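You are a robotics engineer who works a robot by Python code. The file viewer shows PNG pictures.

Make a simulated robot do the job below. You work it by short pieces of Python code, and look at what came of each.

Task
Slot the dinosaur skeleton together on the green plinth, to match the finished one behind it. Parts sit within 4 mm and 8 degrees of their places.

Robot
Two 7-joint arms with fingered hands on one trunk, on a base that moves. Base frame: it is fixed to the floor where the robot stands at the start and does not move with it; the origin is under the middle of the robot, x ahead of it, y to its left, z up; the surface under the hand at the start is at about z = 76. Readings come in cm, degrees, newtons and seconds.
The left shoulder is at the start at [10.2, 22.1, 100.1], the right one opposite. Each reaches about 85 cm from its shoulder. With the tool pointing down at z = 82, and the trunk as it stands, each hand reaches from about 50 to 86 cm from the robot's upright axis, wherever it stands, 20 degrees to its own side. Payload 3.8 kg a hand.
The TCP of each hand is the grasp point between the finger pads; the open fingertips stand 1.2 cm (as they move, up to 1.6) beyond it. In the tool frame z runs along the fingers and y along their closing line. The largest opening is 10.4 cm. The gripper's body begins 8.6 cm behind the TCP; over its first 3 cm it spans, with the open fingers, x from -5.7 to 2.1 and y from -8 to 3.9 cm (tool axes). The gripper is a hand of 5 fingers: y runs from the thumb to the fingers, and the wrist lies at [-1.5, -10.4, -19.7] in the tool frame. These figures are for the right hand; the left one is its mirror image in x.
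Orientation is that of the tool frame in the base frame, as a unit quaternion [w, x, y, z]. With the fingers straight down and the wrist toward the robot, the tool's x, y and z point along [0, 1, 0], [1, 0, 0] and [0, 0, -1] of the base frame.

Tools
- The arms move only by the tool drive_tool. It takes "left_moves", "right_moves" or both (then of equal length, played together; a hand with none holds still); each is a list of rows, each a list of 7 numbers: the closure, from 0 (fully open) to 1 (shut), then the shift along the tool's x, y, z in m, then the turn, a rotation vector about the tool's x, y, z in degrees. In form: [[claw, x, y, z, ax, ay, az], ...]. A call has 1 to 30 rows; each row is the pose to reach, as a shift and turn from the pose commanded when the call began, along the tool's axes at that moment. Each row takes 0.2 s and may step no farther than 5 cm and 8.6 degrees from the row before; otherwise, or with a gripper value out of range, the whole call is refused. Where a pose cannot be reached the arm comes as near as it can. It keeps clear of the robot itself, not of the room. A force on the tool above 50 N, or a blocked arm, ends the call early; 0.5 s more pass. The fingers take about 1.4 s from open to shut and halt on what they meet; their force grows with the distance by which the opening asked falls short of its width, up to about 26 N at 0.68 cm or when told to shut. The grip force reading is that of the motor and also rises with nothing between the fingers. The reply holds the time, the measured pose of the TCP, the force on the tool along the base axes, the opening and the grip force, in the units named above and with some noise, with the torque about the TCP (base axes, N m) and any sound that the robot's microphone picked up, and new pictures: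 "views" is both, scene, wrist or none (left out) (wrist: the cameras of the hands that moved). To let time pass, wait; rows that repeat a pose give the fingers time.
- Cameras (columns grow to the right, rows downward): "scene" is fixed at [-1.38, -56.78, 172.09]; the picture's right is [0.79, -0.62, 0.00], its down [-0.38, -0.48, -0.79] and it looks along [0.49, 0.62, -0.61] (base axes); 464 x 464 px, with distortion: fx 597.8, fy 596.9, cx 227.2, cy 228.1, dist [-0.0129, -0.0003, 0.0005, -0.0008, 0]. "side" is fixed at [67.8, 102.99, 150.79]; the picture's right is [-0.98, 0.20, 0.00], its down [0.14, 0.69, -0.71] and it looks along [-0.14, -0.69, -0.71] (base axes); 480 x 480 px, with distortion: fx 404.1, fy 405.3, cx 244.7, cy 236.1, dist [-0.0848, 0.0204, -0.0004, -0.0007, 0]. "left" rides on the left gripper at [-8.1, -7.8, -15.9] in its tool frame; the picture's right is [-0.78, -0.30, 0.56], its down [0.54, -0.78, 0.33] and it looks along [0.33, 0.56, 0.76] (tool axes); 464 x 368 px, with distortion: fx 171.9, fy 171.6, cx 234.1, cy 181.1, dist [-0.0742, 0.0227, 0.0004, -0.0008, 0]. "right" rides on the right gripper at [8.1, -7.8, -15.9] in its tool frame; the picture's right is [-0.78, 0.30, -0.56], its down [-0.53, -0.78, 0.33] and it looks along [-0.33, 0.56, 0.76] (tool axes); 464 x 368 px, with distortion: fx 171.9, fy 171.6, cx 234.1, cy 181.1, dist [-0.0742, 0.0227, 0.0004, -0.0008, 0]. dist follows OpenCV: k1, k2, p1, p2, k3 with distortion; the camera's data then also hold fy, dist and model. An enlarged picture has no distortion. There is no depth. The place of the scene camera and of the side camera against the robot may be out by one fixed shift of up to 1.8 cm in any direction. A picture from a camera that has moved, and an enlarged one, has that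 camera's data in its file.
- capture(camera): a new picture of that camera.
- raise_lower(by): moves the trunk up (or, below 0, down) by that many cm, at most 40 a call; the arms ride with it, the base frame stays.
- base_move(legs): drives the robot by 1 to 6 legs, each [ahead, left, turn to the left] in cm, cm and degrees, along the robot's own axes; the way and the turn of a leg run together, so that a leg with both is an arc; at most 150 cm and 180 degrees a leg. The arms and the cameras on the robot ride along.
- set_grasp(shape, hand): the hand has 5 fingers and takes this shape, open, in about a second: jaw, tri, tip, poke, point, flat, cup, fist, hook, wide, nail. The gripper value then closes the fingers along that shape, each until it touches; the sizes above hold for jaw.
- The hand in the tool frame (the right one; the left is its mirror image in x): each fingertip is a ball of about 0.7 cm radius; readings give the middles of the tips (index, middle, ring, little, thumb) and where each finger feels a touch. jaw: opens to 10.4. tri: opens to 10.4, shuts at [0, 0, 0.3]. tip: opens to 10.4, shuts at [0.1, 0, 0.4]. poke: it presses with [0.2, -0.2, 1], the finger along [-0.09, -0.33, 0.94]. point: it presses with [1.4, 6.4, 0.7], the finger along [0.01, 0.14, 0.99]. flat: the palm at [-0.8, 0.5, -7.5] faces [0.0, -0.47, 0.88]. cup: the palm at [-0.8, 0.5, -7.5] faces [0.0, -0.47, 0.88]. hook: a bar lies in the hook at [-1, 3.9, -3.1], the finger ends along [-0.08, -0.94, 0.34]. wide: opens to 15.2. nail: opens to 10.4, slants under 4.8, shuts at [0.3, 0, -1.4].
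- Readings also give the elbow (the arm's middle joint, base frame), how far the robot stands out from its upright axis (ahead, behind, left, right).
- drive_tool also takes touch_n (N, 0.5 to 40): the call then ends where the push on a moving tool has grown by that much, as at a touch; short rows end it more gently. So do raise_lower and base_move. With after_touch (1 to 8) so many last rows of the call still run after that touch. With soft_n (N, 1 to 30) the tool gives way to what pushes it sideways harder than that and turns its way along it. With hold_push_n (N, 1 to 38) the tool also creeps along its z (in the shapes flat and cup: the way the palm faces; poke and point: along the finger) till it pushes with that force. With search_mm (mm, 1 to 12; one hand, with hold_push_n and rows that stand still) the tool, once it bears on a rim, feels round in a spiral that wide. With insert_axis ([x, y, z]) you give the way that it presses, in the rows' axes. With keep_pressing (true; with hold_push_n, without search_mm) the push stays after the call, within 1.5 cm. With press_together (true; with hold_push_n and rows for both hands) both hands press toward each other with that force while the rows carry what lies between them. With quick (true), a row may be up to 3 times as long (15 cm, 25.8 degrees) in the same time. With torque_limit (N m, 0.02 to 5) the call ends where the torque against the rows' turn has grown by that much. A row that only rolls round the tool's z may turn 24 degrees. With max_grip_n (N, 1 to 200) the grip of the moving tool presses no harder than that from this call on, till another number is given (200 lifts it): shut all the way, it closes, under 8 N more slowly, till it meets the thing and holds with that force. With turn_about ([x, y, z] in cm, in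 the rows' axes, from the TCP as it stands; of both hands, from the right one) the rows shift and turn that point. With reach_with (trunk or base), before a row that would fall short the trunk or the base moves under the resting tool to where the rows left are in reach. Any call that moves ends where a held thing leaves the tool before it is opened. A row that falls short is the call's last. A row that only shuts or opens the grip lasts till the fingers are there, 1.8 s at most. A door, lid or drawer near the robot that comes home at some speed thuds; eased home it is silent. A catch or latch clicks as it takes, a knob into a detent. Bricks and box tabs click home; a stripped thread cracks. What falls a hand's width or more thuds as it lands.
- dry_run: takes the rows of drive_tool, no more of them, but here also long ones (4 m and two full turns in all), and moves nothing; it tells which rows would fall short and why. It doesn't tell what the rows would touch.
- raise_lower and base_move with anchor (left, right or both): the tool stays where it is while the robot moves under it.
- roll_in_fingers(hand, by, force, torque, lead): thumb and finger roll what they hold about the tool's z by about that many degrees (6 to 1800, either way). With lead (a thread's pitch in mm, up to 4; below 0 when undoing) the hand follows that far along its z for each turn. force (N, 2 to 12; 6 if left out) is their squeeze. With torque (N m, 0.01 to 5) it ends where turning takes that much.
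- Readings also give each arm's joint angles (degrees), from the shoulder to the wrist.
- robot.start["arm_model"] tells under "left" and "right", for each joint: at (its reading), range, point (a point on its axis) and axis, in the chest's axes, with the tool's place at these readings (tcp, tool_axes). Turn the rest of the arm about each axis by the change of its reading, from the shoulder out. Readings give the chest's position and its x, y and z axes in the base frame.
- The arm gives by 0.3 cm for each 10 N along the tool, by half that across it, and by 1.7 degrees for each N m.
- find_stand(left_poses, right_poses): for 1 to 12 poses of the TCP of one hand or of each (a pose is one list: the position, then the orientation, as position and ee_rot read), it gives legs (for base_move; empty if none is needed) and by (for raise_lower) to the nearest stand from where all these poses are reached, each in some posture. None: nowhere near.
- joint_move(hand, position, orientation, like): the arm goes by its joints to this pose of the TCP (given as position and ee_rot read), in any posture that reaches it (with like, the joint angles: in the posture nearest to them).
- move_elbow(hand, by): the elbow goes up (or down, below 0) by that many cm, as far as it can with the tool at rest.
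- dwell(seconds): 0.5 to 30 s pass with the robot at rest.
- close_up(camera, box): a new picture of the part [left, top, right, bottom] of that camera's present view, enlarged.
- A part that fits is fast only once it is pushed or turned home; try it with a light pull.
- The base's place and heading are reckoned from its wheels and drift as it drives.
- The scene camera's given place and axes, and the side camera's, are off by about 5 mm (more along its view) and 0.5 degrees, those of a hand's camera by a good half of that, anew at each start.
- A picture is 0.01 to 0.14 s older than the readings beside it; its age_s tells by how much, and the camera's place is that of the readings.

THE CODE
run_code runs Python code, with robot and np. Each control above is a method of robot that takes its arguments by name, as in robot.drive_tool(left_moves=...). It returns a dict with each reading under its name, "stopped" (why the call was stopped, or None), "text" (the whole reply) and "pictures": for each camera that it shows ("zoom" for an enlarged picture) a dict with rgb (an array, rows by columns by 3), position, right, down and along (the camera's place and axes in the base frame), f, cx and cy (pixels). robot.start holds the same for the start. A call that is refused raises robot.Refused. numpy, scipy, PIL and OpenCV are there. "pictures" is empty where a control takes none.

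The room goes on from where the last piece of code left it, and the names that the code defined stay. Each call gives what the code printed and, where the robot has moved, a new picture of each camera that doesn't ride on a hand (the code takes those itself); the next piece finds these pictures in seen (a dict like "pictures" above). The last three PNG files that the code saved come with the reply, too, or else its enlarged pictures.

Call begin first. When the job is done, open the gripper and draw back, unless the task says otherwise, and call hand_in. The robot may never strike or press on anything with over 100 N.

Request:
begin()

```text
The code runs in /workdir/runs/start0.
time_s: 0.0
left_position: [39.29, 44.9, 106.16]
left_ee_rot: [0.001, 0.707, 0.707, 0.0]
left_contact_force: [-0.1, 0.7, -1.1]
left_moment: [-0.02, 0.01, 0.01]
left_finger_gap: 10.37
left_finger_force: 0.1
left_shape: jaw
left_fingertips: [[-0.6, 5.8, 0.34], [1.09, 5.89, 0.44], [2.82, 6.05, 0.08], [4.28, 5.74, -1.93], [0.03, -5.88, 0.2]]
left_joint angles: [20.0, 81.2, 56.5, 111.2, 90.6, -111.4, 14.8]
left_elbow: [12.15, 51.25, 98.11]
right_position: [61.94, 1.2, 101.38]
right_ee_rot: [0.0, 0.707, 0.707, 0.0]
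right_contact_force: [-0.3, -0.4, 0.1]
right_moment: [0.01, 0.0, -0.02]
right_finger_gap: 10.38
right_finger_force: 0.0
right_shape: jaw
right_fingertips: [[0.57, 5.85, 0.29], [-1.09, 5.99, 0.38], [-2.82, 5.88, 0.04], [-4.33, 5.73, -1.91], [-0.02, -5.9, 0.14]]
right_joint angles: [120.2, 14.9, -68.7, 80.5, -117.1, 98.6, -121.2]
right_elbow: [38.49, -27.12, 106.79]
trunk travel left (down, up): [-10.0, 35.6]
robot x, y, heading: [-0.11, -0.05, 0.1]
stands out: [69.6, 31.6, 57.4, 34.4]
chest position: [6.32, 0.04, 101.37]
chest axes: [[0.9459, 0.0, -0.3246], [0.0, 1.0, -0.0001], [0.3246, 0.0001, 0.9459]]
at 0 s; pictures: scene, side
```

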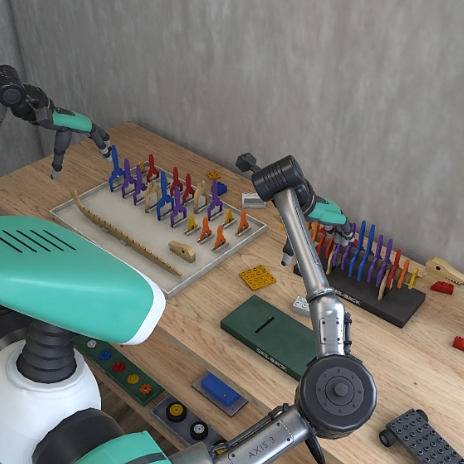

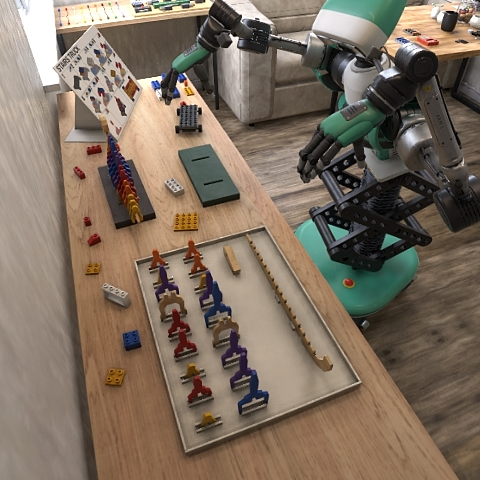

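```python
from PIL import Image
import cv2, os
print(os.getcwd())
def save(p, name, scale=1):
    im = Image.fromarray(np.asarray(p['rgb']).astype('uint8'))
    if scale!=1: im = im.resize((int(im.width*scale), int(im.height*scale)), Image.LANCZOS)
    im.save(name)
r = robot.close_up(camera='side', box=[120,220,380,470]); Z1=r['pictures']['zoom']; save(Z1,'a.png'); print(r['text'])
r = robot.close_up(camera='side', box=[80,120,260,250]); Z2=r['pictures']['zoom']; save(Z2,'b.png')
r = robot.close_up(camera='scene', box=[290,180,464,340]); Z3=r['pictures']['zoom']; save(Z3,'c.png')
print({k:v for k,v in Z1.items() if k!='rgb'}, Z1['rgb'].shape)
print(robot.start.keys())
print(robot.start['arm_model'])
```

```text
/workdir/runs/start0
1.78 times; it has an f, cx and cy of its own
{'position': array([ 67.8 , 102.99, 150.79]), 'right': array([-0.9794,  0.2018,  0.    ]), 'down': array([ 0.1425,  0.6916, -0.7081]), 'along': array([-0.1429, -0.6935, -0.7061]), 'f': 719.2, 'cx': 229.7, 'cy': 38.8, 'age_s': 0.051} (480, 480, 3)
dict_keys(['stopped', 'text', 'time_s', 'left_position', 'left_ee_rot', 'left_contact_force', 'left_moment', 'left_finger_gap', 'left_finger_force', 'left_shape', 'left_fingertips', 'left_joint angles', 'left_elbow', 'right_position', 'right_ee_rot', 'right_contact_force', 'right_moment', 'right_finger_gap', 'right_finger_force', 'right_shape', 'right_fingertips', 'right_joint angles', 'right_elbow', 'trunk travel left (down, up)', 'robot x, y, heading', 'stands out', 'chest position', 'chest axes', 'pictures', 'arm_model'])
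{'left': {'at': [20.02, 81.17, 56.52, 111.23, 90.57, -111.45, 14.83], 'range': [[-66.0, 170.0], [-23.0, 147.0], [-147.0, 147.0], [2.0, 144.0], [-164.0, 164.0], [-115.0, 115.0], [-172.0, 172.0]], 'point': [[3.96, 15.2, 0.02], [3.96, 22.1, 0.02], [4.42, 30.75, -1.24], [6.19, 51.33, -1.34], [8.7, 51.69, 9.27], [13.18, 46.37, 30.46], [17.73, 46.37, 27.38]], 'axis': [[0.0, -1.0, -0.0001], [0.9395, 0.0, 0.3426], [-0.0525, -0.9882, 0.1441], [0.9704, -0.0846, -0.2264], [-0.2008, 0.2386, -0.9501], [-0.1441, -0.9665, -0.2123], [-0.8285, 0.0005, 0.5601]], 'slides': [False, False, False, False, False, False, False], 'tcp': [29.46, 44.86, 15.19], 'tool_axes': [[0.0007, 1.0, 0.0002], [0.9459, -0.0008, 0.3246], [0.3246, 0.0, -0.9459]]}, 'right': {'at': [120.15, 14.9, -68.74, 80.54, -117.14, 98.64, -121.15], 'range': [[-66.0, 170.0], [-23.0, 147.0], [-147.0, 147.0], [2.0, 144.0], [-164.0, 164.0], [-115.0, 115.0], [-172.0, 172.0]], 'point': [[3.96, -15.22, 0.02], [3.96, -22.12, 0.01], [11.28, -24.38, 4.27], [28.43, -26.97, 15.48], [32.56, -19.28, 22.02], [36.17, -0.41, 33.34], [40.72, -0.41, 30.26]], 'axis': [[0.0, -1.0, -0.0001], [0.5026, 0.0001, -0.8645], [0.8355, -0.2572, 0.4856], [-0.549, -0.3505, 0.7588], [0.1619, 0.846, 0.5079], [-0.4793, 0.5173, -0.7089], [0.8285, 0.0002, -0.56]], 'slides': [False, False, False, False, False, False, False], 'tcp': [52.45, 1.09, 18.08], 'tool_axes': [[-0.0001, 1.0, 0.0001], [0.9458, 0.0001, 0.3246], [0.3246, 0.0002, -0.9458]]}}
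at 0 s; pictures: a.png, b.png, c.png
```

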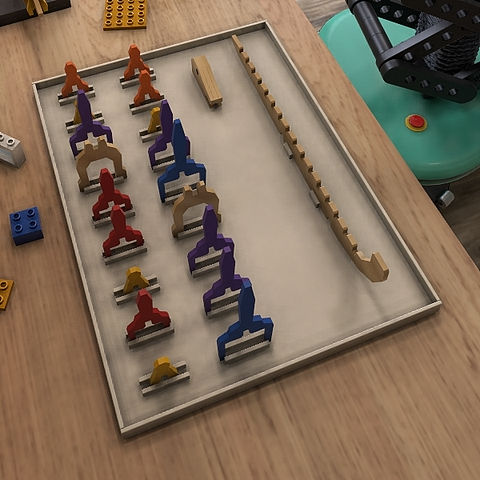

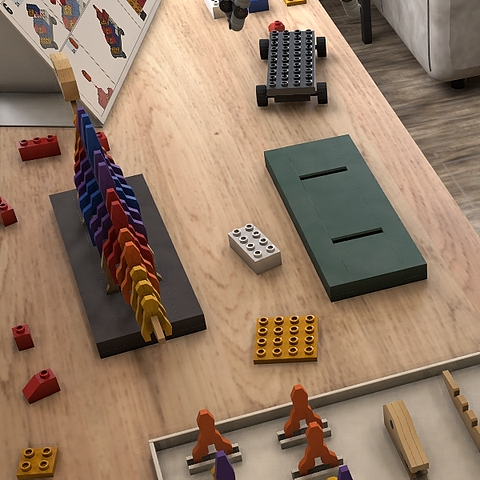

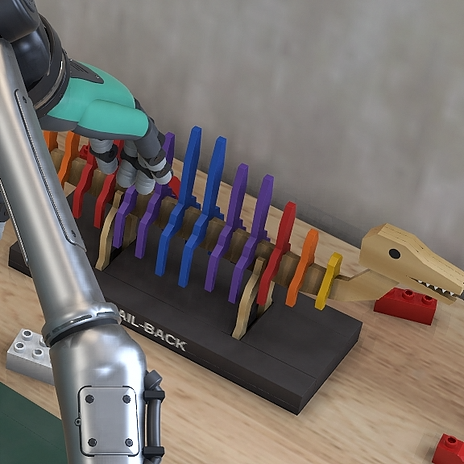

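```python
r = robot.close_up(camera='scene', box=[90,130,270,270]); save(r['pictures']['zoom'],'a.png',2)
r = robot.capture(camera='left'); save(r['pictures']['left'],'b.png',2); print({k:v for k,v in r['pictures']['left'].items() if k!='rgb'})
r = robot.capture(camera='right'); save(r['pictures']['right'],'c.png',2); print({k:v for k,v in r['pictures']['right'].items() if k!='rgb'})
```

```text
{'position': array([ 31.45,  36.87, 122.07]), 'right': array([-0.2975, -0.776 , -0.5561]), 'down': array([-0.7763,  0.5356, -0.3322]), 'along': array([ 0.5557,  0.3328, -0.7618]), 'f': 171.9, 'cx': 234.1, 'cy': 181.1, 'fy': 171.6, 'dist': array([-0.0742,  0.0227,  0.0004, -0.0008,  0.    ]), 'model': 'radial', 'age_s': 0.033}
{'position': array([ 54.15,   9.29, 117.37]), 'right': array([ 0.2963, -0.7766,  0.5559]), 'down': array([-0.7772, -0.5343, -0.3323]), 'along': array([ 0.5551, -0.3335, -0.7619]), 'f': 171.9, 'cx': 234.1, 'cy': 181.1, 'fy': 171.6, 'dist': array([-0.0742,  0.0227,  0.0004, -0.0008,  0.    ]), 'model': 'radial', 'age_s': 0.042}
at 0 s; pictures: a.png, b.png, c.png
```

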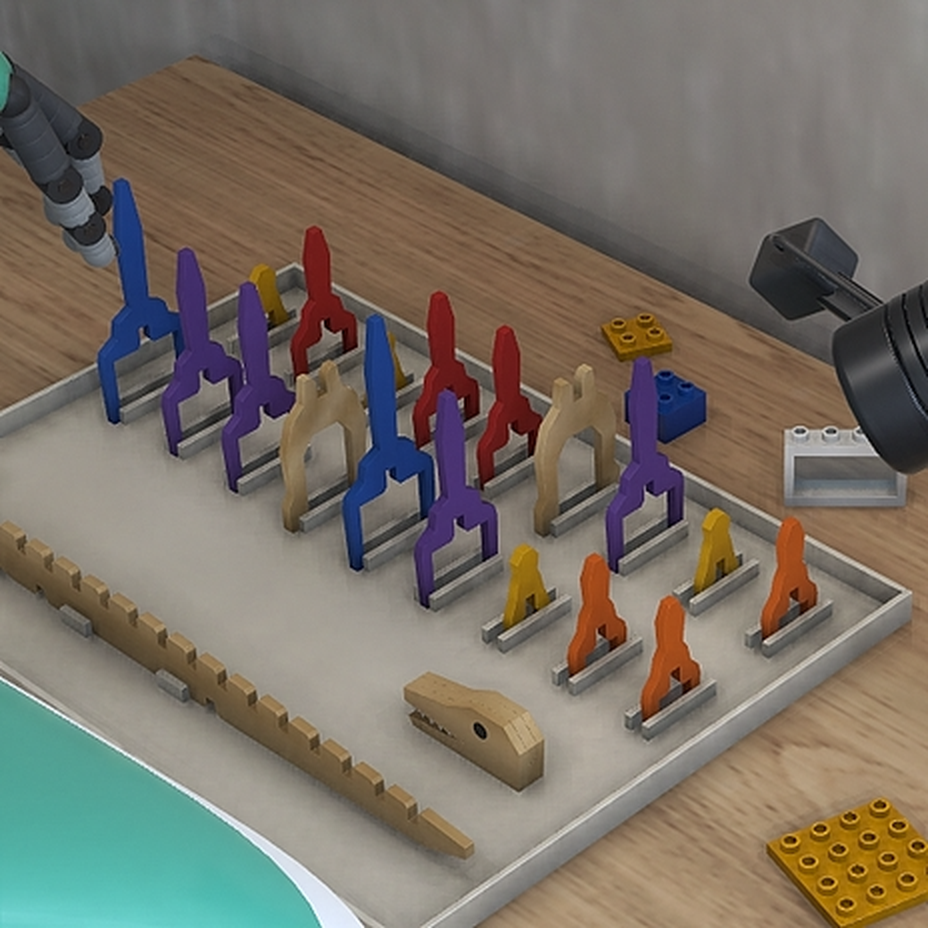

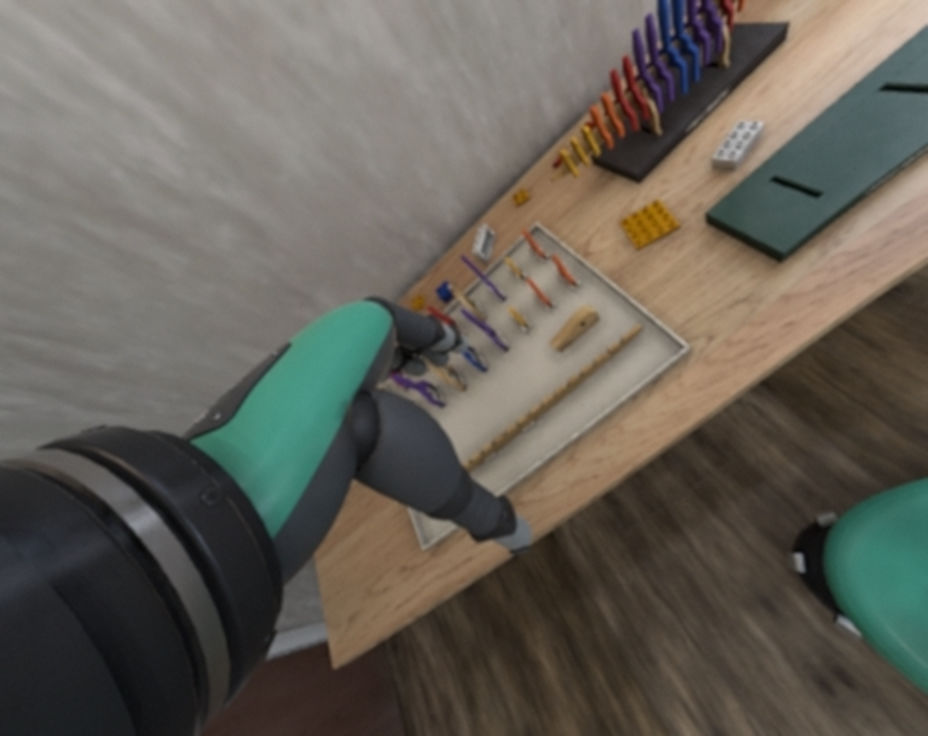

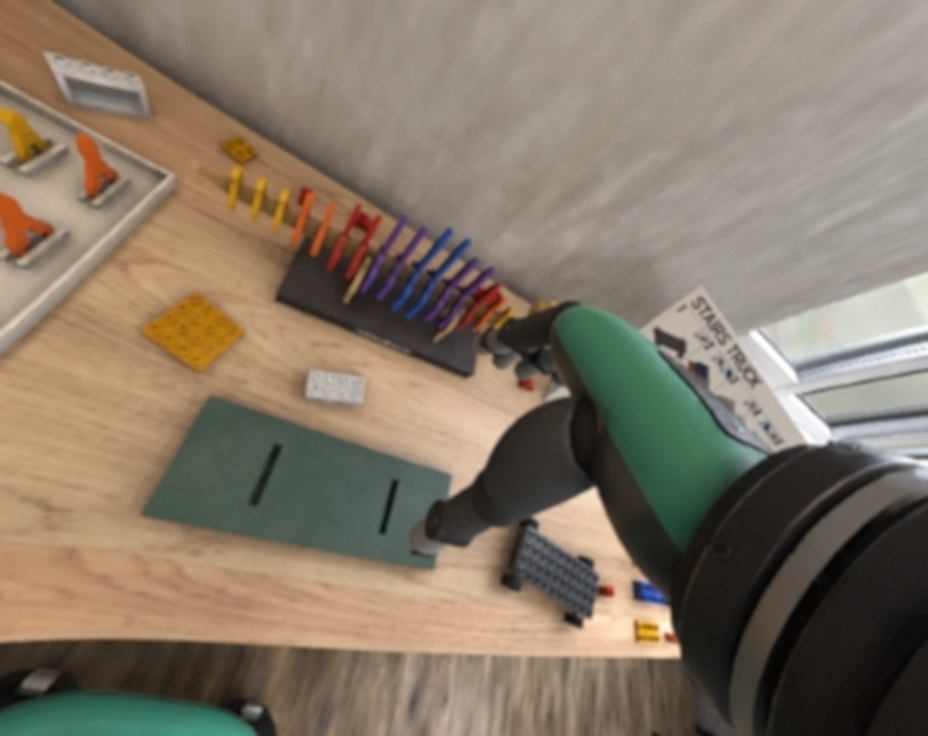

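```python
import time, pickle
from scipy.spatial.transform import Rotation as Rot
from PIL import ImageDraw
np.set_printoptions(precision=3, suppress=True, linewidth=160)
def zoom(cam, box):
    return robot.close_up(camera=cam, box=[int(b) for b in box])['pictures']['zoom']
t=time.time()
za=zoom('scene',[330,205,410,285]); print({k:v for k,v in za.items() if k!='rgb'}, za['rgb'].shape, time.time()-t)
zb=zoom('scene',[384,230,464,310])
zc=zoom('right',[100,70,200,170]); print({k:v for k,v in zc.items() if k!='rgb'}, zc['rgb'].shape)
save(za,'a.png',2); save(zb,'b.png',2); save(zc,'c.png',2)
```

```text
{'position': array([ -1.38, -56.78, 172.09]), 'right': array([ 0.787, -0.617,  0.   ]), 'down': array([-0.378, -0.481, -0.791]), 'along': array([ 0.488,  0.622, -0.612]), 'f': 3454.7, 'cx': -594.8, 'cy': 134.2, 'age_s': 0.049} (464, 464, 3) 1.1190376281738281
{'position': array([ 54.15,   9.29, 117.37]), 'right': array([ 0.296, -0.777,  0.556]), 'down': array([-0.777, -0.534, -0.332]), 'along': array([ 0.555, -0.334, -0.762]), 'f': 602.4, 'cx': 540.0, 'cy': 412.8, 'age_s': 0.042} (374, 464, 3)
at 0 s; pictures: a.png, b.png, c.png
```

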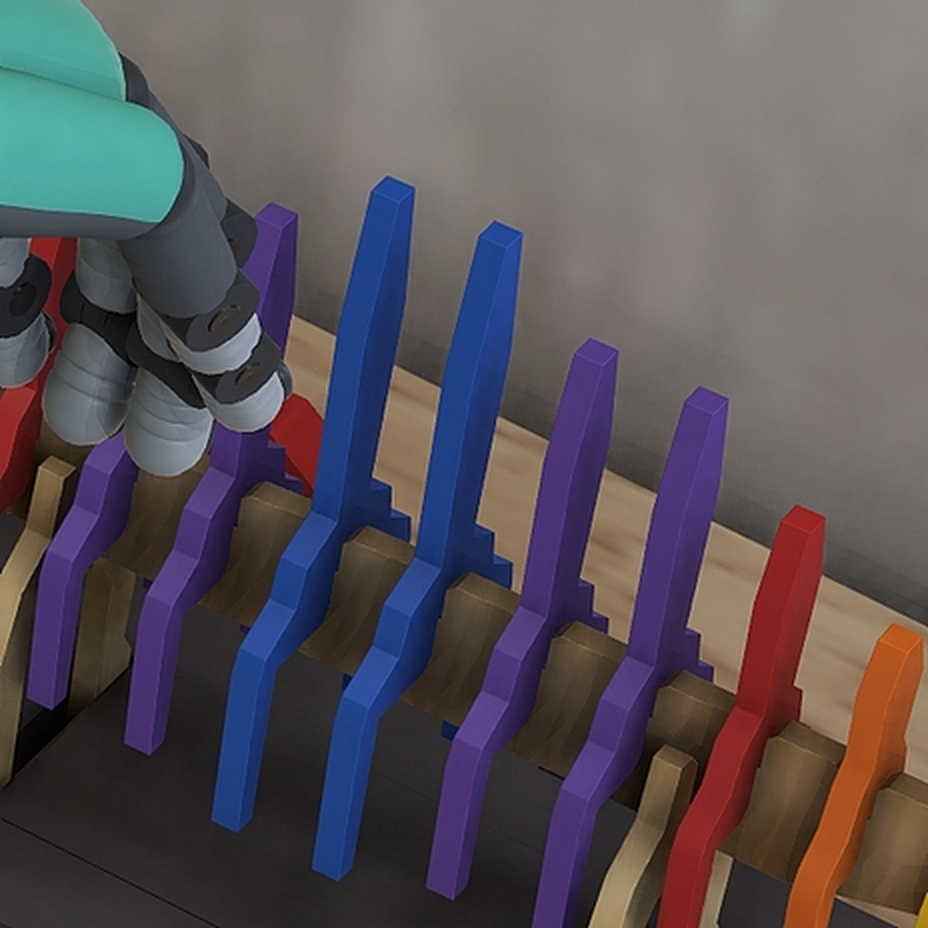

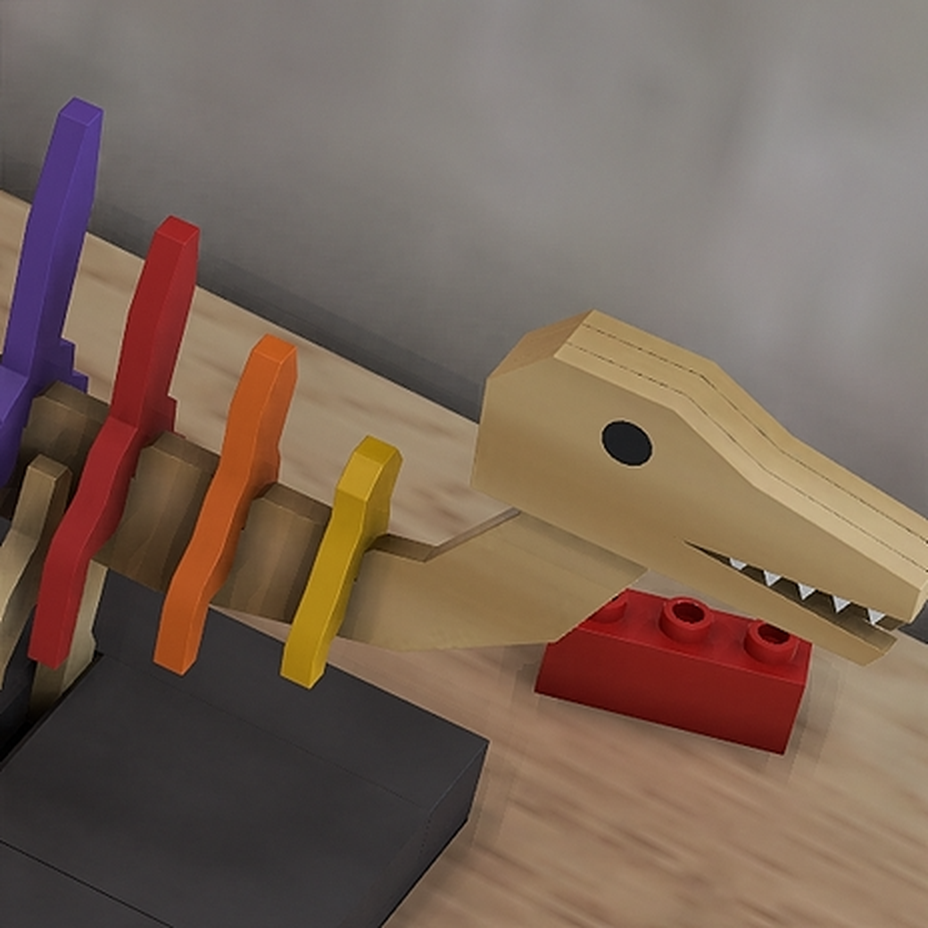

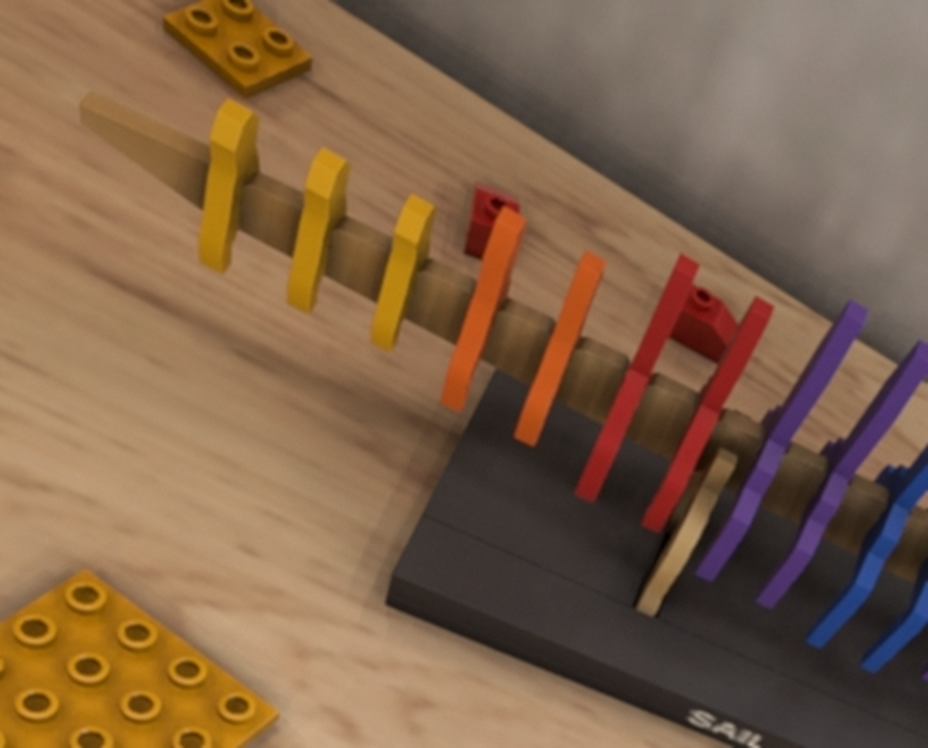

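```python
src = r'''
import numpy as np, cv2, time, pickle
from PIL import Image, ImageDraw
from scipy.spatial.transform import Rotation as Rot
from scipy.optimize import least_squares
def camR(c): 
    M=np.array([c['right'],c['down'],c['along']],float)
    U,S,Vt=np.linalg.svd(M); return U@Vt
def proj(c,P):
    P=np.atleast_2d(np.asarray(P,float)); q=(P-c['position'])@camR(c).T
    x=q[:,0]/q[:,2]; y=q[:,1]/q[:,2]
    if 'dist' in c and c['dist'] is not None:
        k1,k2,p1,p2,k3=c['dist']; r2=x*x+y*y; d=1+k1*r2+k2*r2*r2+k3*r2**3
        x,y=x*d+2*p1*x*y+p2*(r2+2*x*x), y*d+p1*(r2+2*y*y)+2*p2*x*y
    return np.c_[c['f']*x+c['cx'], c.get('fy',c['f'])*y+c['cy']]
def ray(c,uv):
    uv=np.atleast_2d(np.asarray(uv,float))
    if 'dist' in c and c['dist'] is not None:
        K=np.array([[c['f'],0,c['cx']],[0,c.get('fy',c['f']),c['cy']],[0,0,1]])
        xy=cv2.undistortPointsIter(uv.reshape(-1,1,2),K,np.array(c['dist'],float),None,None,(3,50,1e-9)).reshape(-1,2)
    else: xy=(uv-[c['cx'],c['cy']])/c['f']
    d=np.c_[xy,np.ones(len(xy))]@camR(c); return d/np.linalg.norm(d,axis=1,keepdims=True)
def hit(c,uv,z=None,p0=None,n=None):
    d=ray(c,uv)
    if z is not None: p0=np.array([0,0,z]); n=np.array([0,0,1.])
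    t=((np.asarray(p0)-c['position'])@n)/(d@n); return c['position']+d*t[:,None]
def tri(obs):
    A=np.zeros((3,3)); b=np.zeros(3); L=[]
    for c,uv in obs:
        d=ray(c,uv)[0]; M=np.eye(3)-np.outer(d,d); A+=M; b+=M@c['position']; L.append((M,c['position']))
    P=np.linalg.solve(A,b); return P,[float(np.linalg.norm(M@(P-o))) for M,o in L]
def show(c,name,box=None,scale=1,step=50,pts=None,lines=None,gain=1.0,gamma=1.0):
    a=np.asarray(c['rgb']).astype(float)
    if gain!=1 or gamma!=1: a=255*np.clip(a*gain/255,0,1)**gamma
    im=Image.fromarray(a.astype('uint8'))
    if box is None: box=[0,0,im.width,im.height]
    box=[int(b) for b in box]
    im=im.crop(box); im=im.resize((int(round(im.width*scale)),int(round(im.height*scale))),Image.BICUBIC)
    d=ImageDraw.Draw(im); T=lambda p:((p[0]-box[0]+.5)*scale-.5,(p[1]-box[1]+.5)*scale-.5)
    if step:
        for u in range((box[0]//step+1)*step,box[2],step):
            x=T((u,0))[0]; d.line([(x,0),(x,8)],fill=(0,255,255)); d.text((x+2,8),str(u),fill=(0,255,255))
            for v in range((box[1]//step+1)*step,box[3],step):
                y=T((0,v))[1]; d.line([(x-1,y),(x+1,y)],fill=(0,255,255)); d.line([(x,y-1),(x,y+1)],fill=(0,255,255))
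        for v in range((box[1]//step+1)*step,box[3],step):
            y=T((0,v))[1]; d.line([(0,y),(8,y)],fill=(0,255,255)); d.text((10,y-5),str(v),fill=(0,255,255))
    if pts is not None:
        for p in np.atleast_2d(pts):
            x,y=T(p); d.ellipse([x-2,y-2,x+2,y+2],outline=(0,255,0))
    if lines is not None:
        for L in lines: d.line([T(p) for p in L],fill=(0,255,0))
    if name: im.save(name)
    return im
def ortho(c,p0,eu,ev,ur,vr,res=0.02):
    us=np.arange(ur[0],ur[1],res); vs=np.arange(vr[1],vr[0],-res)
    U,V=np.meshgrid(us,vs); P=np.asarray(p0)+U[...,None]*np.asarray(eu)+V[...,None]*np.asarray(ev)
    uv=proj(c,P.reshape(-1,3)).reshape(U.shape+(2,)).astype('float32')
    return cv2.remap(np.asarray(c['rgb']).astype('uint8'),uv[...,0],uv[...,1],cv2.INTER_CUBIC)
def gridimg(a,ur,vr,res,step=1.0,lines=None,gamma=1.0,pts=None):
    if gamma!=1: a=(255*(a/255.)**gamma).astype('uint8')
    im=Image.fromarray(a); d=ImageDraw.Draw(im); T=lambda u,v:((u-ur[0])/res,(vr[1]-v)/res)
    for u in np.arange(np.ceil(ur[0]/step)*step,ur[1],step):
        x=T(u,0)[0]; d.line([(x,0),(x,8)],fill=(0,255,255)); d.text((x+2,8),'%g'%round(u,2),fill=(0,255,255))
        for v in np.arange(np.ceil(vr[0]/step)*step,vr[1],step):
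            y=T(0,v)[1]; d.line([(x-1,y),(x+1,y)],fill=(0,255,255)); d.line([(x,y-1),(x,y+1)],fill=(0,255,255))
    for v in np.arange(np.ceil(vr[0]/step)*step,vr[1],step):
        y=T(0,v)[1]; d.line([(0,y),(8,y)],fill=(0,255,255)); d.text((10,y-5),'%g'%round(v,2),fill=(0,255,255))
    if lines is not None:
        for L in lines: d.line([T(*p) for p in L],fill=(0,255,0))
    if pts is not None:
        for p in pts:
            x,y=T(*p); d.ellipse([x-2,y-2,x+2,y+2],outline=(0,255,0))
    return im
def hcat(ims):
    H=max(i.height for i in ims); o=Image.new('RGB',(sum(i.width for i in ims)+4*(len(ims)-1),H)); x=0
    for i in ims: o.paste(i,(x,0)); x+=i.width+4
    return o
def vcat(ims):
    W=max(i.width for i in ims); o=Image.new('RGB',(W,sum(i.height for i in ims)+4*(len(ims)-1))); y=0
    for i in ims: o.paste(i,(0,y)); y+=i.height+4
    return o
'''
open('lib.py','w').write(src); exec(src)
def mosaic(cam, box, tile=None):
    W,H={'scene':(464,464),'side':(480,480),'left':(464,368),'right':(464,368)}[cam]
    tw,th=W//6+1,H//6+1
    nx=max(1,int(np.ceil((box[2]-box[0]-8)/(tw-8)))); ny=max(1,int(np.ceil((box[3]-box[1]-8)/(th-8))))
    xs=np.linspace(box[0],max(box[0],box[2]-tw),nx); ys=np.linspace(box[1],max(box[1],box[3]-th),ny)
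    T=[zoom(cam,[min(max(x,0),W-tw),min(max(y,0),H-th),min(max(x,0),W-tw)+tw,min(max(y,0),H-th)+th]) for y in ys for x in xs]
    f=max(t['f'] for t in T)
    lo=np.min([[(-t['cx'])/t['f'],(-t['cy'])/t['f']] for t in T],0)*f
    hi=np.max([[(t['rgb'].shape[1]-t['cx'])/t['f'],(t['rgb'].shape[0]-t['cy'])/t['f']] for t in T],0)*f
    sz=(hi-lo).astype(int); acc=np.zeros((sz[1],sz[0],3)); ws=np.zeros((sz[1],sz[0]))
    for t in T:
        s=f/t['f']; M=np.array([[s,0,-t['cx']*s-lo[0]],[0,s,-t['cy']*s-lo[1]]])
        h,w=t['rgb'].shape[:2]; wt=np.minimum.outer(np.minimum(np.arange(h),np.arange(h)[::-1]),np.minimum(np.arange(w),np.arange(w)[::-1])).astype('float32')**2
        a=cv2.warpAffine(t['rgb'].astype('float32'),M,tuple(int(s_) for s_ in sz),flags=cv2.INTER_CUBIC); w_=cv2.warpAffine(wt,M,tuple(int(s_) for s_ in sz))
        acc+=a*w_[...,None]; ws+=w_
    out={k:np.mean([t[k] for t in T],0) for k in ['position','right','down','along']}
    out.update(f=f,cx=-lo[0],cy=-lo[1],rgb=np.clip(acc/np.maximum(ws,1e-6)[...,None],0,255).astype('uint8'),cam=cam)
    return out
t=time.time()
SD0=mosaic('side',[90,125,370,460]); SC0=mosaic('scene',[45,135,464,390])
print(time.time()-t, SD0['rgb'].shape, SC0['rgb'].shape, SD0['f'],SC0['f'])
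pickle.dump((SD0,SC0),open('m0.pkl','wb'))
show(SD0,'a.png',scale=0.6,step=100); show(SC0,'b.png',scale=0.55,step=100)
```

```text
47.422757625579834 (2038, 1725, 3) (1522, 2495, 3) 2389.0 3550.2
at 0 s; pictures: a.png, b.png
```

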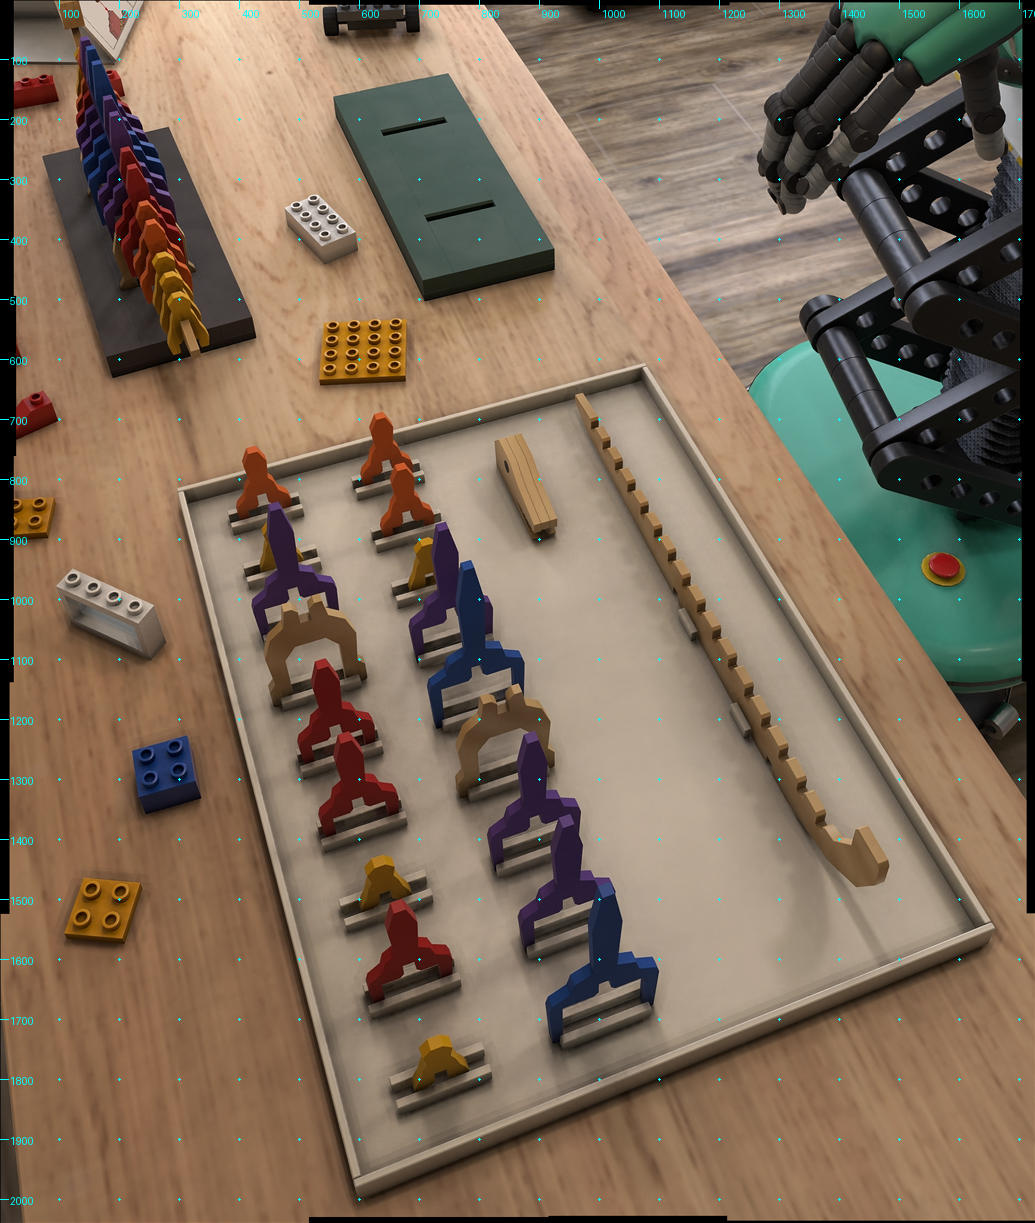

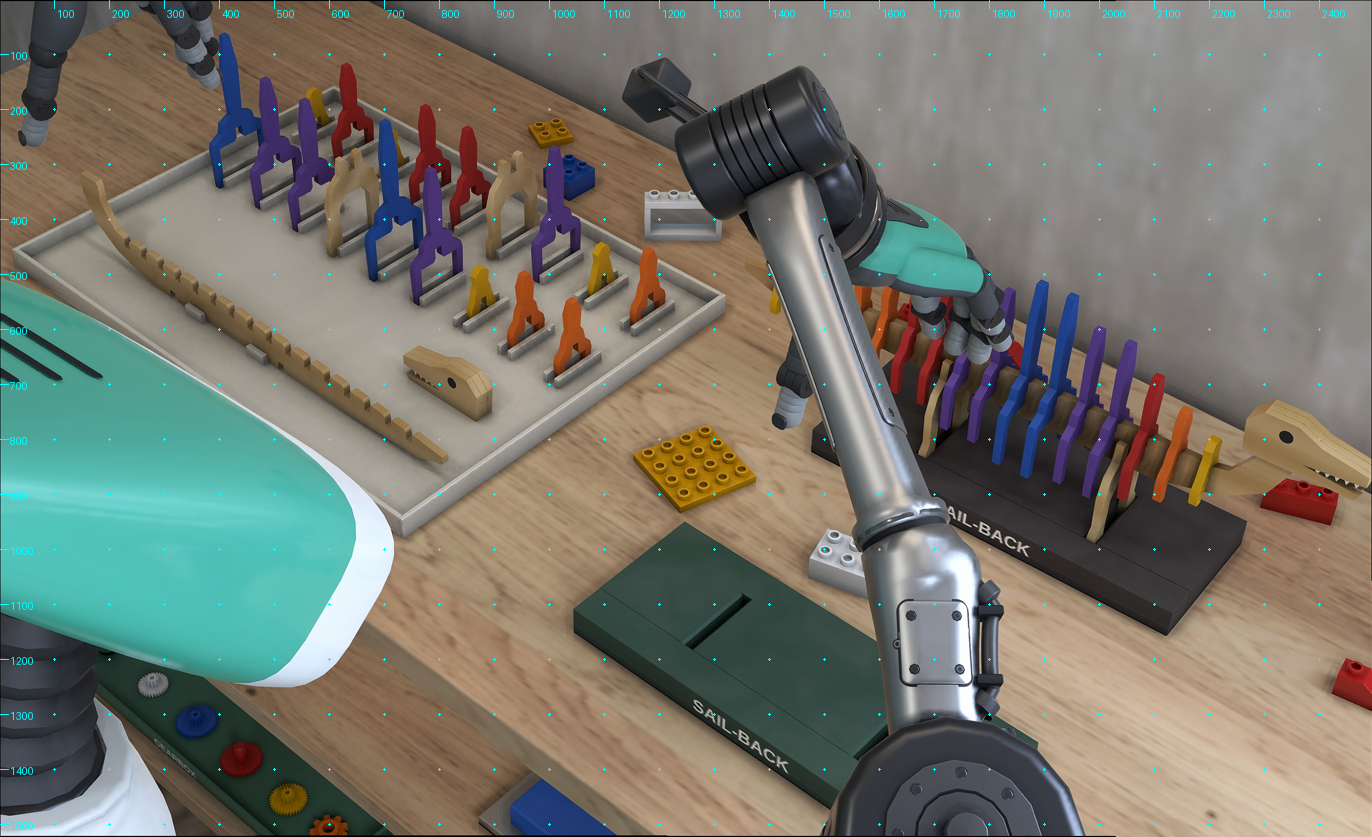

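```python
s1=1/0.6; s2=1/0.55
pairs={'trayFR':((179,490),(724,296)),'trayNR':((645,366),(401,518)),'trayNL':((993,927),(14,249)),'trayFL':((354,1180),(335,88)),
'plFL':((424,280),(684,522)),'plNL':((554,249),(574,610)),'plFR':((334,97),(1037,744)),
'blueTop':((605,888),(225,35)),'orTop':((254,450),(649,250)),'tail':((581,396),(444,457)),'neck':((863,830),(92,173)),
'mFL':((107,357),(None)),}
for k,(a,b) in pairs.items():
    if b is None: continue
    print(k,*tri([(SD0,np.array(a)*s1),(SC0,np.array(b)*s2)]))
print(hit(SD0,np.array([[382,133],[445,119],[426,219],[494,203],[448,74]])*s1,z=77.8))
print(hit(SD0,np.array([[107,357],[253,318],[169,127],[43,156]])*s1,z=77.8))
```

```text
trayFR [81.602 33.723 77.837] [0.8234980185600765, 0.8234980185600987]
trayNR [47.639 28.602 77.977] [0.7136906070399092, 0.7136906070399202]
trayNL [40.139 74.224 78.411] [0.7399361918809646, 0.7399361918809686]
trayFL [74.079 79.432 78.121] [0.8034735091713848, 0.8034735091713567]
plFL [62.37  15.815 78.354] [0.7543412442609373, 0.7543412442609468]
plNL [51.591 14.099 78.263] [0.6875728576356642, 0.6875728576356472]
plFR [ 66.984 -12.065  78.075] [0.735342811220148, 0.7353428112201429]
blueTop [61.105 73.898 90.854] [0.8144189649815896, 0.8144189649815861]
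orTop [75.885 36.369 83.379] [0.8939935429227458, 0.8939935429227959]
tail [53.087 31.302 78.614] [0.7639183622272213, 0.76391836222722]
neck [46.774 70.802 84.861] [0.5121385073537701, 0.512138507353761]
[[ 62.701  -5.107  77.8  ]
 [ 56.916  -6.154  77.8  ]
 [ 60.504   7.996  77.8  ]
 [ 54.643   6.984  77.8  ]
 [ 55.597 -13.463  77.8  ]]
[[85.943 19.77  77.8  ]
 [75.094 17.55  77.8  ]
 [81.213 -9.874 77.8  ]
 [91.985 -7.578 77.8  ]]
at 0 s; pictures: none, as the robot has not moved
```

```python
def Rpsi(psi):
    a=np.radians(psi); y=np.array([np.cos(a),np.sin(a),0]); z=np.array([0,0,-1.]); return np.c_[np.cross(y,z),y,z]
def R2q(R):
    q=Rot.from_matrix(R).as_quat(); return [float(q[3]),float(q[0]),float(q[1]),float(q[2])]
def q2R(q): return Rot.from_quat([q[1],q[2],q[3],q[0]]).as_matrix()
def pose(p,psi): return [float(x) for x in p]+R2q(Rpsi(psi))
pts=[(61,74,90),(71,76,79),(76,36,82),(66,36,82),(56,21,87),(61,-13,87),(59,0,98),(61,74,100)]
for h in ['left','right']:
  for psi in [9,-81,99]:
    r=robot.find_stand(**{h+'_poses':[pose(p,psi) for p in pts]}); print(h,psi,r['text'])
for h in ['left','right']:
  for a,b in [(9,189),(189,9)]:
    r=robot.find_stand(**{h+'_poses':[pose((50,51,79),a),pose((58,1,85),b)]}); print(h,a,b,r['text'])
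  for p in [(50,51,79),(58,1,85)]:
    r=robot.find_stand(**{h+'_poses':[pose(p,189)]}); print(h,p,r['text'])
```

```text
left 9 legs: [[15.0, 15.0, 0.0], [0.0, 0.0, -30.0]]
by: 20.0
left -81 legs: [[15.0, 30.0, 0.0], [0.0, 0.0, -30.0]]
by: 10.0
left 99 legs: [[15.0, 22.5, 0.0], [0.0, 0.0, -60.0]]
by: 10.0
right 9 legs: [[15.0, 52.5, 0.0]]
by: 0.0
right -81 legs: [[7.5, 45.0, 0.0], [0.0, 0.0, 60.0]]
by: 0.0
right 99 legs: [[15.0, 30.0, 0.0], [0.0, 0.0, 60.0]]
by: 0.0
left 9 189 legs: [[15.0, -7.5, 0.0]]
by: 0.0
left 189 9 legs: [[7.5, 7.5, 0.0]]
by: 0.0
left (50, 51, 79) legs: [[7.5, 7.5, 0.0]]
by: 0.0
left (58, 1, 85) legs: [[15.0, -7.5, 0.0]]
by: 0.0
right 9 189 legs: [[15.0, 30.0, 0.0]]
by: 0.0
right 189 9 legs: [[15.0, 45.0, 0.0]]
by: 0.0
right (50, 51, 79) legs: [[15.0, 45.0, 0.0]]
by: 0.0
right (58, 1, 85) legs: [[15.0, 7.5, 0.0]]
by: 0.0
at 0 s; pictures: scene, side
```

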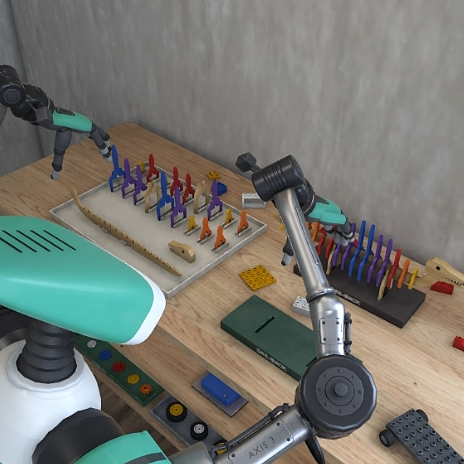

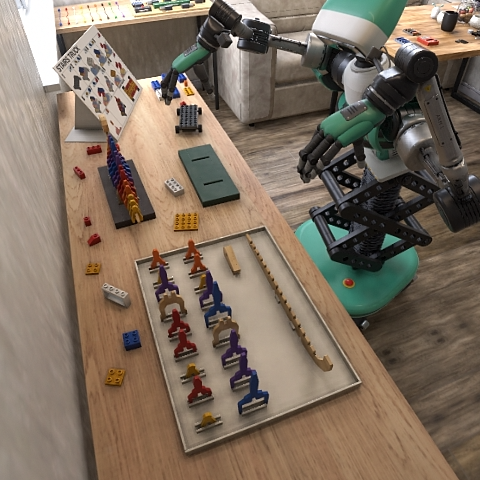

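```python
print('edge',hit(SD0,np.array([[490,3],[750,385],[1030,795]])*s1,z=76))
print('edge sc',hit(SC0,np.array([[362,622],[625,832]])*s2,z=76))
print('wall',hit(SC0,np.array([[345,0],[660,152],[1260,395]])*s2,z=76))
src=r'''
AM=robot.start['arm_model']
def fk_chest(h,q,full=False):
    m=AM[h]; R=np.eye(3); t=np.zeros(3); P=[];A=[]
    for i in range(7):
        a=np.array(m['axis'][i]); a=a/np.linalg.norm(a); p=np.array(m['point'][i])
        P.append(R@p+t); A.append(R@a)
        K=np.array([[0,-a[2],a[1]],[a[2],0,-a[0]],[-a[1],a[0],0]]); th=np.radians(q[i]-m['at'][i])
        Ri=np.eye(3)+np.sin(th)*K+(1-np.cos(th))*K@K
        t=R@(p-Ri@p)+t; R=R@Ri
    T=np.array(m['tool_axes']).T; U,S,Vt=np.linalg.svd(T); T=U@Vt
    pos=R@np.array(m['tcp'])+t
    return (pos,R@T,np.array(P),np.array(A)) if full else (pos,R@T)
def ik(h,p,R,cp,cR,q0,iters=150,margin=2,center=0.0):
    pc=cR.T@(np.asarray(p,float)-cp); Rc=cR.T@R; rg=np.array(AM[h]['range']); lo=rg[:,0]+margin; hi=rg[:,1]-margin
    q=np.clip(np.array(q0,float),lo,hi); mid=rg.mean(1); half=(rg[:,1]-rg[:,0])/2
    for it in range(iters):
        pos,Rt,P,A=fk_chest(h,q,True)
        e=np.r_[pc-pos,20*Rot.from_matrix(Rc@Rt.T).as_rotvec()]; n=np.linalg.norm(e)
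        if n<0.01 and (center==0 or it>40): break
        if n>8: e=e*8/n
        J=np.vstack([np.cross(A,pos-P).T,20*A.T]); free=np.ones(7,bool)
        for k in range(3):
            Jf=J*free; Ji=Jf.T@np.linalg.inv(Jf@Jf.T+(0.5 if n>0.5 else 0.01)*np.eye(6)); dq=np.degrees(Ji@e)
            if center and it<38: dq+=(np.eye(7)-Ji@Jf)@(-center*((q-mid)/half)**7*free)
            bad=((q<=lo)&(dq<0))|((q>=hi)&(dq>0))
            if not (bad&free).any(): break
            free&=~bad
        q=np.clip(q+np.clip(dq*free,-15,15),lo,hi)
    return q,n
def jmargin(h,q):
    rg=np.array(AM[h]['range']); return np.minimum(q-rg[:,0],rg[:,1]-q)
'''
open('lib2.py','w').write(src); exec(src)
st=robot.start
cp=np.array(st['chest position']); cR=np.array(st['chest axes']).T
for h in ['left','right']:
    p,R=fk_chest(h,st[h+'_joint angles']); print(cp+cR@p, st[h+'_position'])
print(robot.start['text'][-300:])
```

```text
edge [[ 49.186 -28.712  76.   ]
 [ 39.254  30.553  76.   ]
 [ 33.171  66.541  76.   ]]
edge sc [[41.841 23.52  76.   ]
 [44.998 -0.473 76.   ]]
wall [[ 86.499  96.242  76.   ]
 [ 93.708  55.133  76.   ]
 [108.147   1.122  76.   ]]
[ 39.137  44.895 106.172] [39.29, 44.9, 106.16]
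[ 61.806   1.142 101.514] [61.94, 1.2, 101.38]
117.1, 98.6, -121.2]
right_elbow: [38.49, -27.12, 106.79]
trunk travel left (down, up): [-10.0, 35.6]
robot x, y, heading: [-0.11, -0.05, 0.1]
stands out: [69.6, 31.6, 57.4, 34.4]
chest position: [6.32, 0.04, 101.37]
chest axes: [[0.9459, 0.0, -0.3246], [0.0, 1.0, -0.0001], [0.3246, 0.0001, 0.9459]]
at 0 s; pictures: none, as the robot has not moved
```

```python
for i in range(5):
    r=robot.dwell(seconds=0.5); print(r['left_position'],r['left_ee_rot'],r['chest position'],r['robot x, y, heading'],r['left_joint angles'],r['left_contact_force'])
TR={0:(np.array(r['chest position']),np.array(r['chest axes']).T)}
for k in [10,20]:
    r=robot.raise_lower(by=10); print(r['stopped'],r['chest position'],r['chest axes'],r['left_position'],r['right_position'],r['trunk travel left (down, up)'],r['stands out'])
    TR[k]=(np.array(r['chest position']),np.array(r['chest axes']).T)
c=robot.capture(camera='left'); print(c['text']); print(repr(c['pictures']['left']['position']), c['pictures']['left']['right'].tolist())
```

```text
[39.29, 44.89, 106.16] [0.001, 0.707, 0.707, 0.0] [6.32, 0.04, 101.37] [-0.11, -0.05, 0.1] [20.0, 81.2, 56.5, 111.2, 90.6, -111.5, 14.8] [0.1, -1.0, 0.1]
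[39.29, 44.9, 106.16] [0.001, 0.707, 0.707, 0.0] [6.32, 0.04, 101.37] [-0.11, -0.05, 0.1] [20.0, 81.2, 56.5, 111.2, 90.6, -111.4, 14.8] [-0.2, -0.7, 0.6]
[39.29, 44.9, 106.16] [0.001, 0.707, 0.707, 0.0] [6.32, 0.04, 101.37] [-0.11, -0.05, 0.1] [20.0, 81.2, 56.5, 111.2, 90.6, -111.4, 14.8] [-0.3, 0.7, 0.2]
[39.29, 44.9, 106.16] [0.001, 0.707, 0.707, 0.0] [6.32, 0.04, 101.37] [-0.11, -0.05, 0.1] [20.0, 81.2, 56.5, 111.2, 90.6, -111.4, 14.8] [0.1, -1.0, -0.1]
[39.29, 44.9, 106.16] [0.001, 0.707, 0.707, 0.0] [6.32, 0.04, 101.37] [-0.11, -0.05, 0.1] [20.0, 81.2, 56.5, 111.2, 90.6, -111.4, 14.8] [0.5, 0.5, 0.7]
None [2.19, 0.03, 112.45] [[0.9846, -0.0001, -0.175], [0.0001, 1.0, -0.0001], [0.175, 0.0001, 0.9846]] [39.45, 44.92, 115.94] [62.06, 1.19, 111.15] [-20.0, 25.6] [69.7, 31.6, 57.5, 33.2]
None [-1.0, 0.06, 123.07] [[0.9978, 0.0, -0.0656], [0.0, 1.0, -0.0002], [0.0656, 0.0002, 0.9978]] [39.39, 44.89, 126.02] [62.01, 1.1, 121.12] [-30.0, 15.6] [69.6, 31.6, 57.4, 31.1]
taken
array([ 31.45,  36.79, 141.97]) [-0.2982, -0.7753, -0.5567]
at 6 s; pictures: scene, side
```

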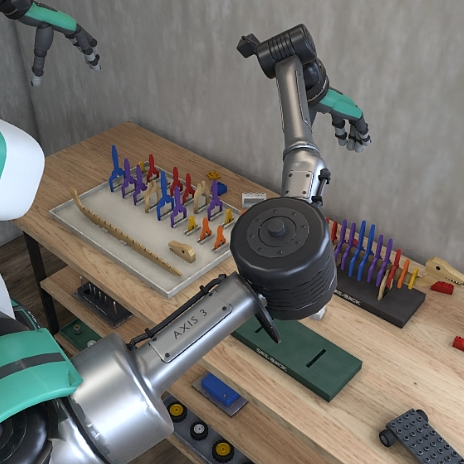

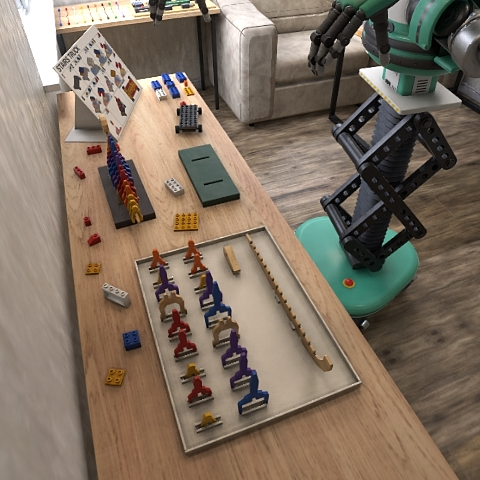

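```python
r=robot.raise_lower(by=-10)
ims=[]
for sh in ['tip','nail','tri']:
    r=robot.set_grasp(shape=sh,hand='left'); print(sh,r['left_finger_gap'],r['left_fingertips'])
    for cl in [0.7,0.85,0.93,1.0]:
        r=robot.drive_tool(left_moves=[[cl,0,0,0,0,0,0]]); print('  ',cl,r['left_finger_gap'],r['left_finger_force'],r['left_fingertips'])
        if cl==0.85:
            uv=proj(robot.start['pictures']['side'],np.array(r['left_position'])+[0,0,4])[0]
            z=zoom('side',[uv[0]-60,uv[1]-60,uv[0]+60,uv[1]+60]); z2=zoom('left',[154,120,314,260])
            ims.append(vcat([show(z,None,step=0),show(z2,None,step=0)]))
hcat(ims).save('a.png')
```

```text
tip 10.18 [[-0.05, 5.67, 0.31], [0.89, -0.3, -4.34], [2.47, -0.76, -5.09], [3.65, -0.97, -5.49], [0.03, -5.88, 0.2]]
   0.7 2.77 0.1 [[-0.07, 2.24, 0.43], [0.9, -0.4, -4.66], [2.55, -0.69, -5.45], [3.54, -0.8, -6.18], [-0.03, -2.3, 0.34]]
   0.85 1.45 0.0 [[0.03, 1.44, 0.43], [0.9, -0.4, -4.66], [2.55, -0.69, -5.45], [3.54, -0.8, -6.18], [0.0, -1.6, 0.31]]
   0.93 0.77 0.1 [[-0.28, 0.61, 0.31], [0.9, -0.44, -5.04], [2.53, -0.67, -5.81], [3.65, -0.78, -6.42], [-0.08, -0.58, 0.15]]
   1.0 0.0 25.9 [[-0.22, 0.39, 0.4], [0.9, -0.44, -5.04], [2.36, -0.75, -5.87], [3.65, -0.78, -6.42], [0.17, -0.43, 0.31]]
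nail 9.45 [[0.11, 5.15, 0.43], [0.92, -0.44, -4.85], [2.46, -0.71, -5.57], [3.63, -0.78, -6.21], [0.04, -5.29, 0.36]]
   0.7 2.97 0.1 [[-0.21, 2.11, -1.48], [0.94, -0.44, -4.73], [2.44, -0.75, -5.49], [3.63, -0.78, -6.21], [-0.2, -2.3, -1.48]]
   0.85 1.46 0.1 [[-0.33, 1.3, -1.44], [0.9, -0.33, -4.79], [2.47, -0.79, -5.57], [3.63, -0.78, -6.21], [-0.24, -1.52, -1.47]]
   0.93 0.71 0.0 [[-0.46, 0.83, -1.35], [0.9, -0.41, -4.67], [2.54, -0.69, -5.49], [3.63, -0.78, -6.21], [-0.16, -1.18, -1.59]]
   1.0 0.01 25.8 [[-0.49, 0.5, -1.44], [0.93, -0.37, -4.95], [2.45, -0.73, -5.67], [3.58, -0.84, -6.26], [-0.26, -0.61, -1.55]]
tri 9.31 [[-0.85, 5.58, 0.31], [0.91, 4.99, 0.4], [2.45, -0.73, -5.67], [3.58, -0.84, -6.26], [0.01, -5.76, 0.26]]
   0.7 3.08 0.0 [[-0.78, 2.14, 0.4], [0.9, 2.21, 0.35], [2.53, -0.71, -5.48], [3.62, -0.81, -6.14], [0.03, -2.31, 0.41]]
   0.85 1.28 0.1 [[-0.86, 1.32, 0.44], [0.92, 1.41, 0.34], [2.49, -0.7, -5.58], [3.62, -0.75, -6.28], [0.04, -1.11, 0.26]]
   0.93 0.67 0.1 [[-0.77, 1.07, 0.39], [0.79, 1.04, 0.41], [2.5, -0.7, -5.53], [3.67, -0.81, -6.2], [0.02, -1.09, 0.35]]
   1.0 0.0 26.0 [[-1.11, 0.17, 0.28], [0.82, 0.33, 0.33], [2.52, -0.67, -5.82], [3.53, -0.83, -6.48], [-0.07, 0.11, 0.1]]
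at 27 s; pictures: scene, side, a.png
```

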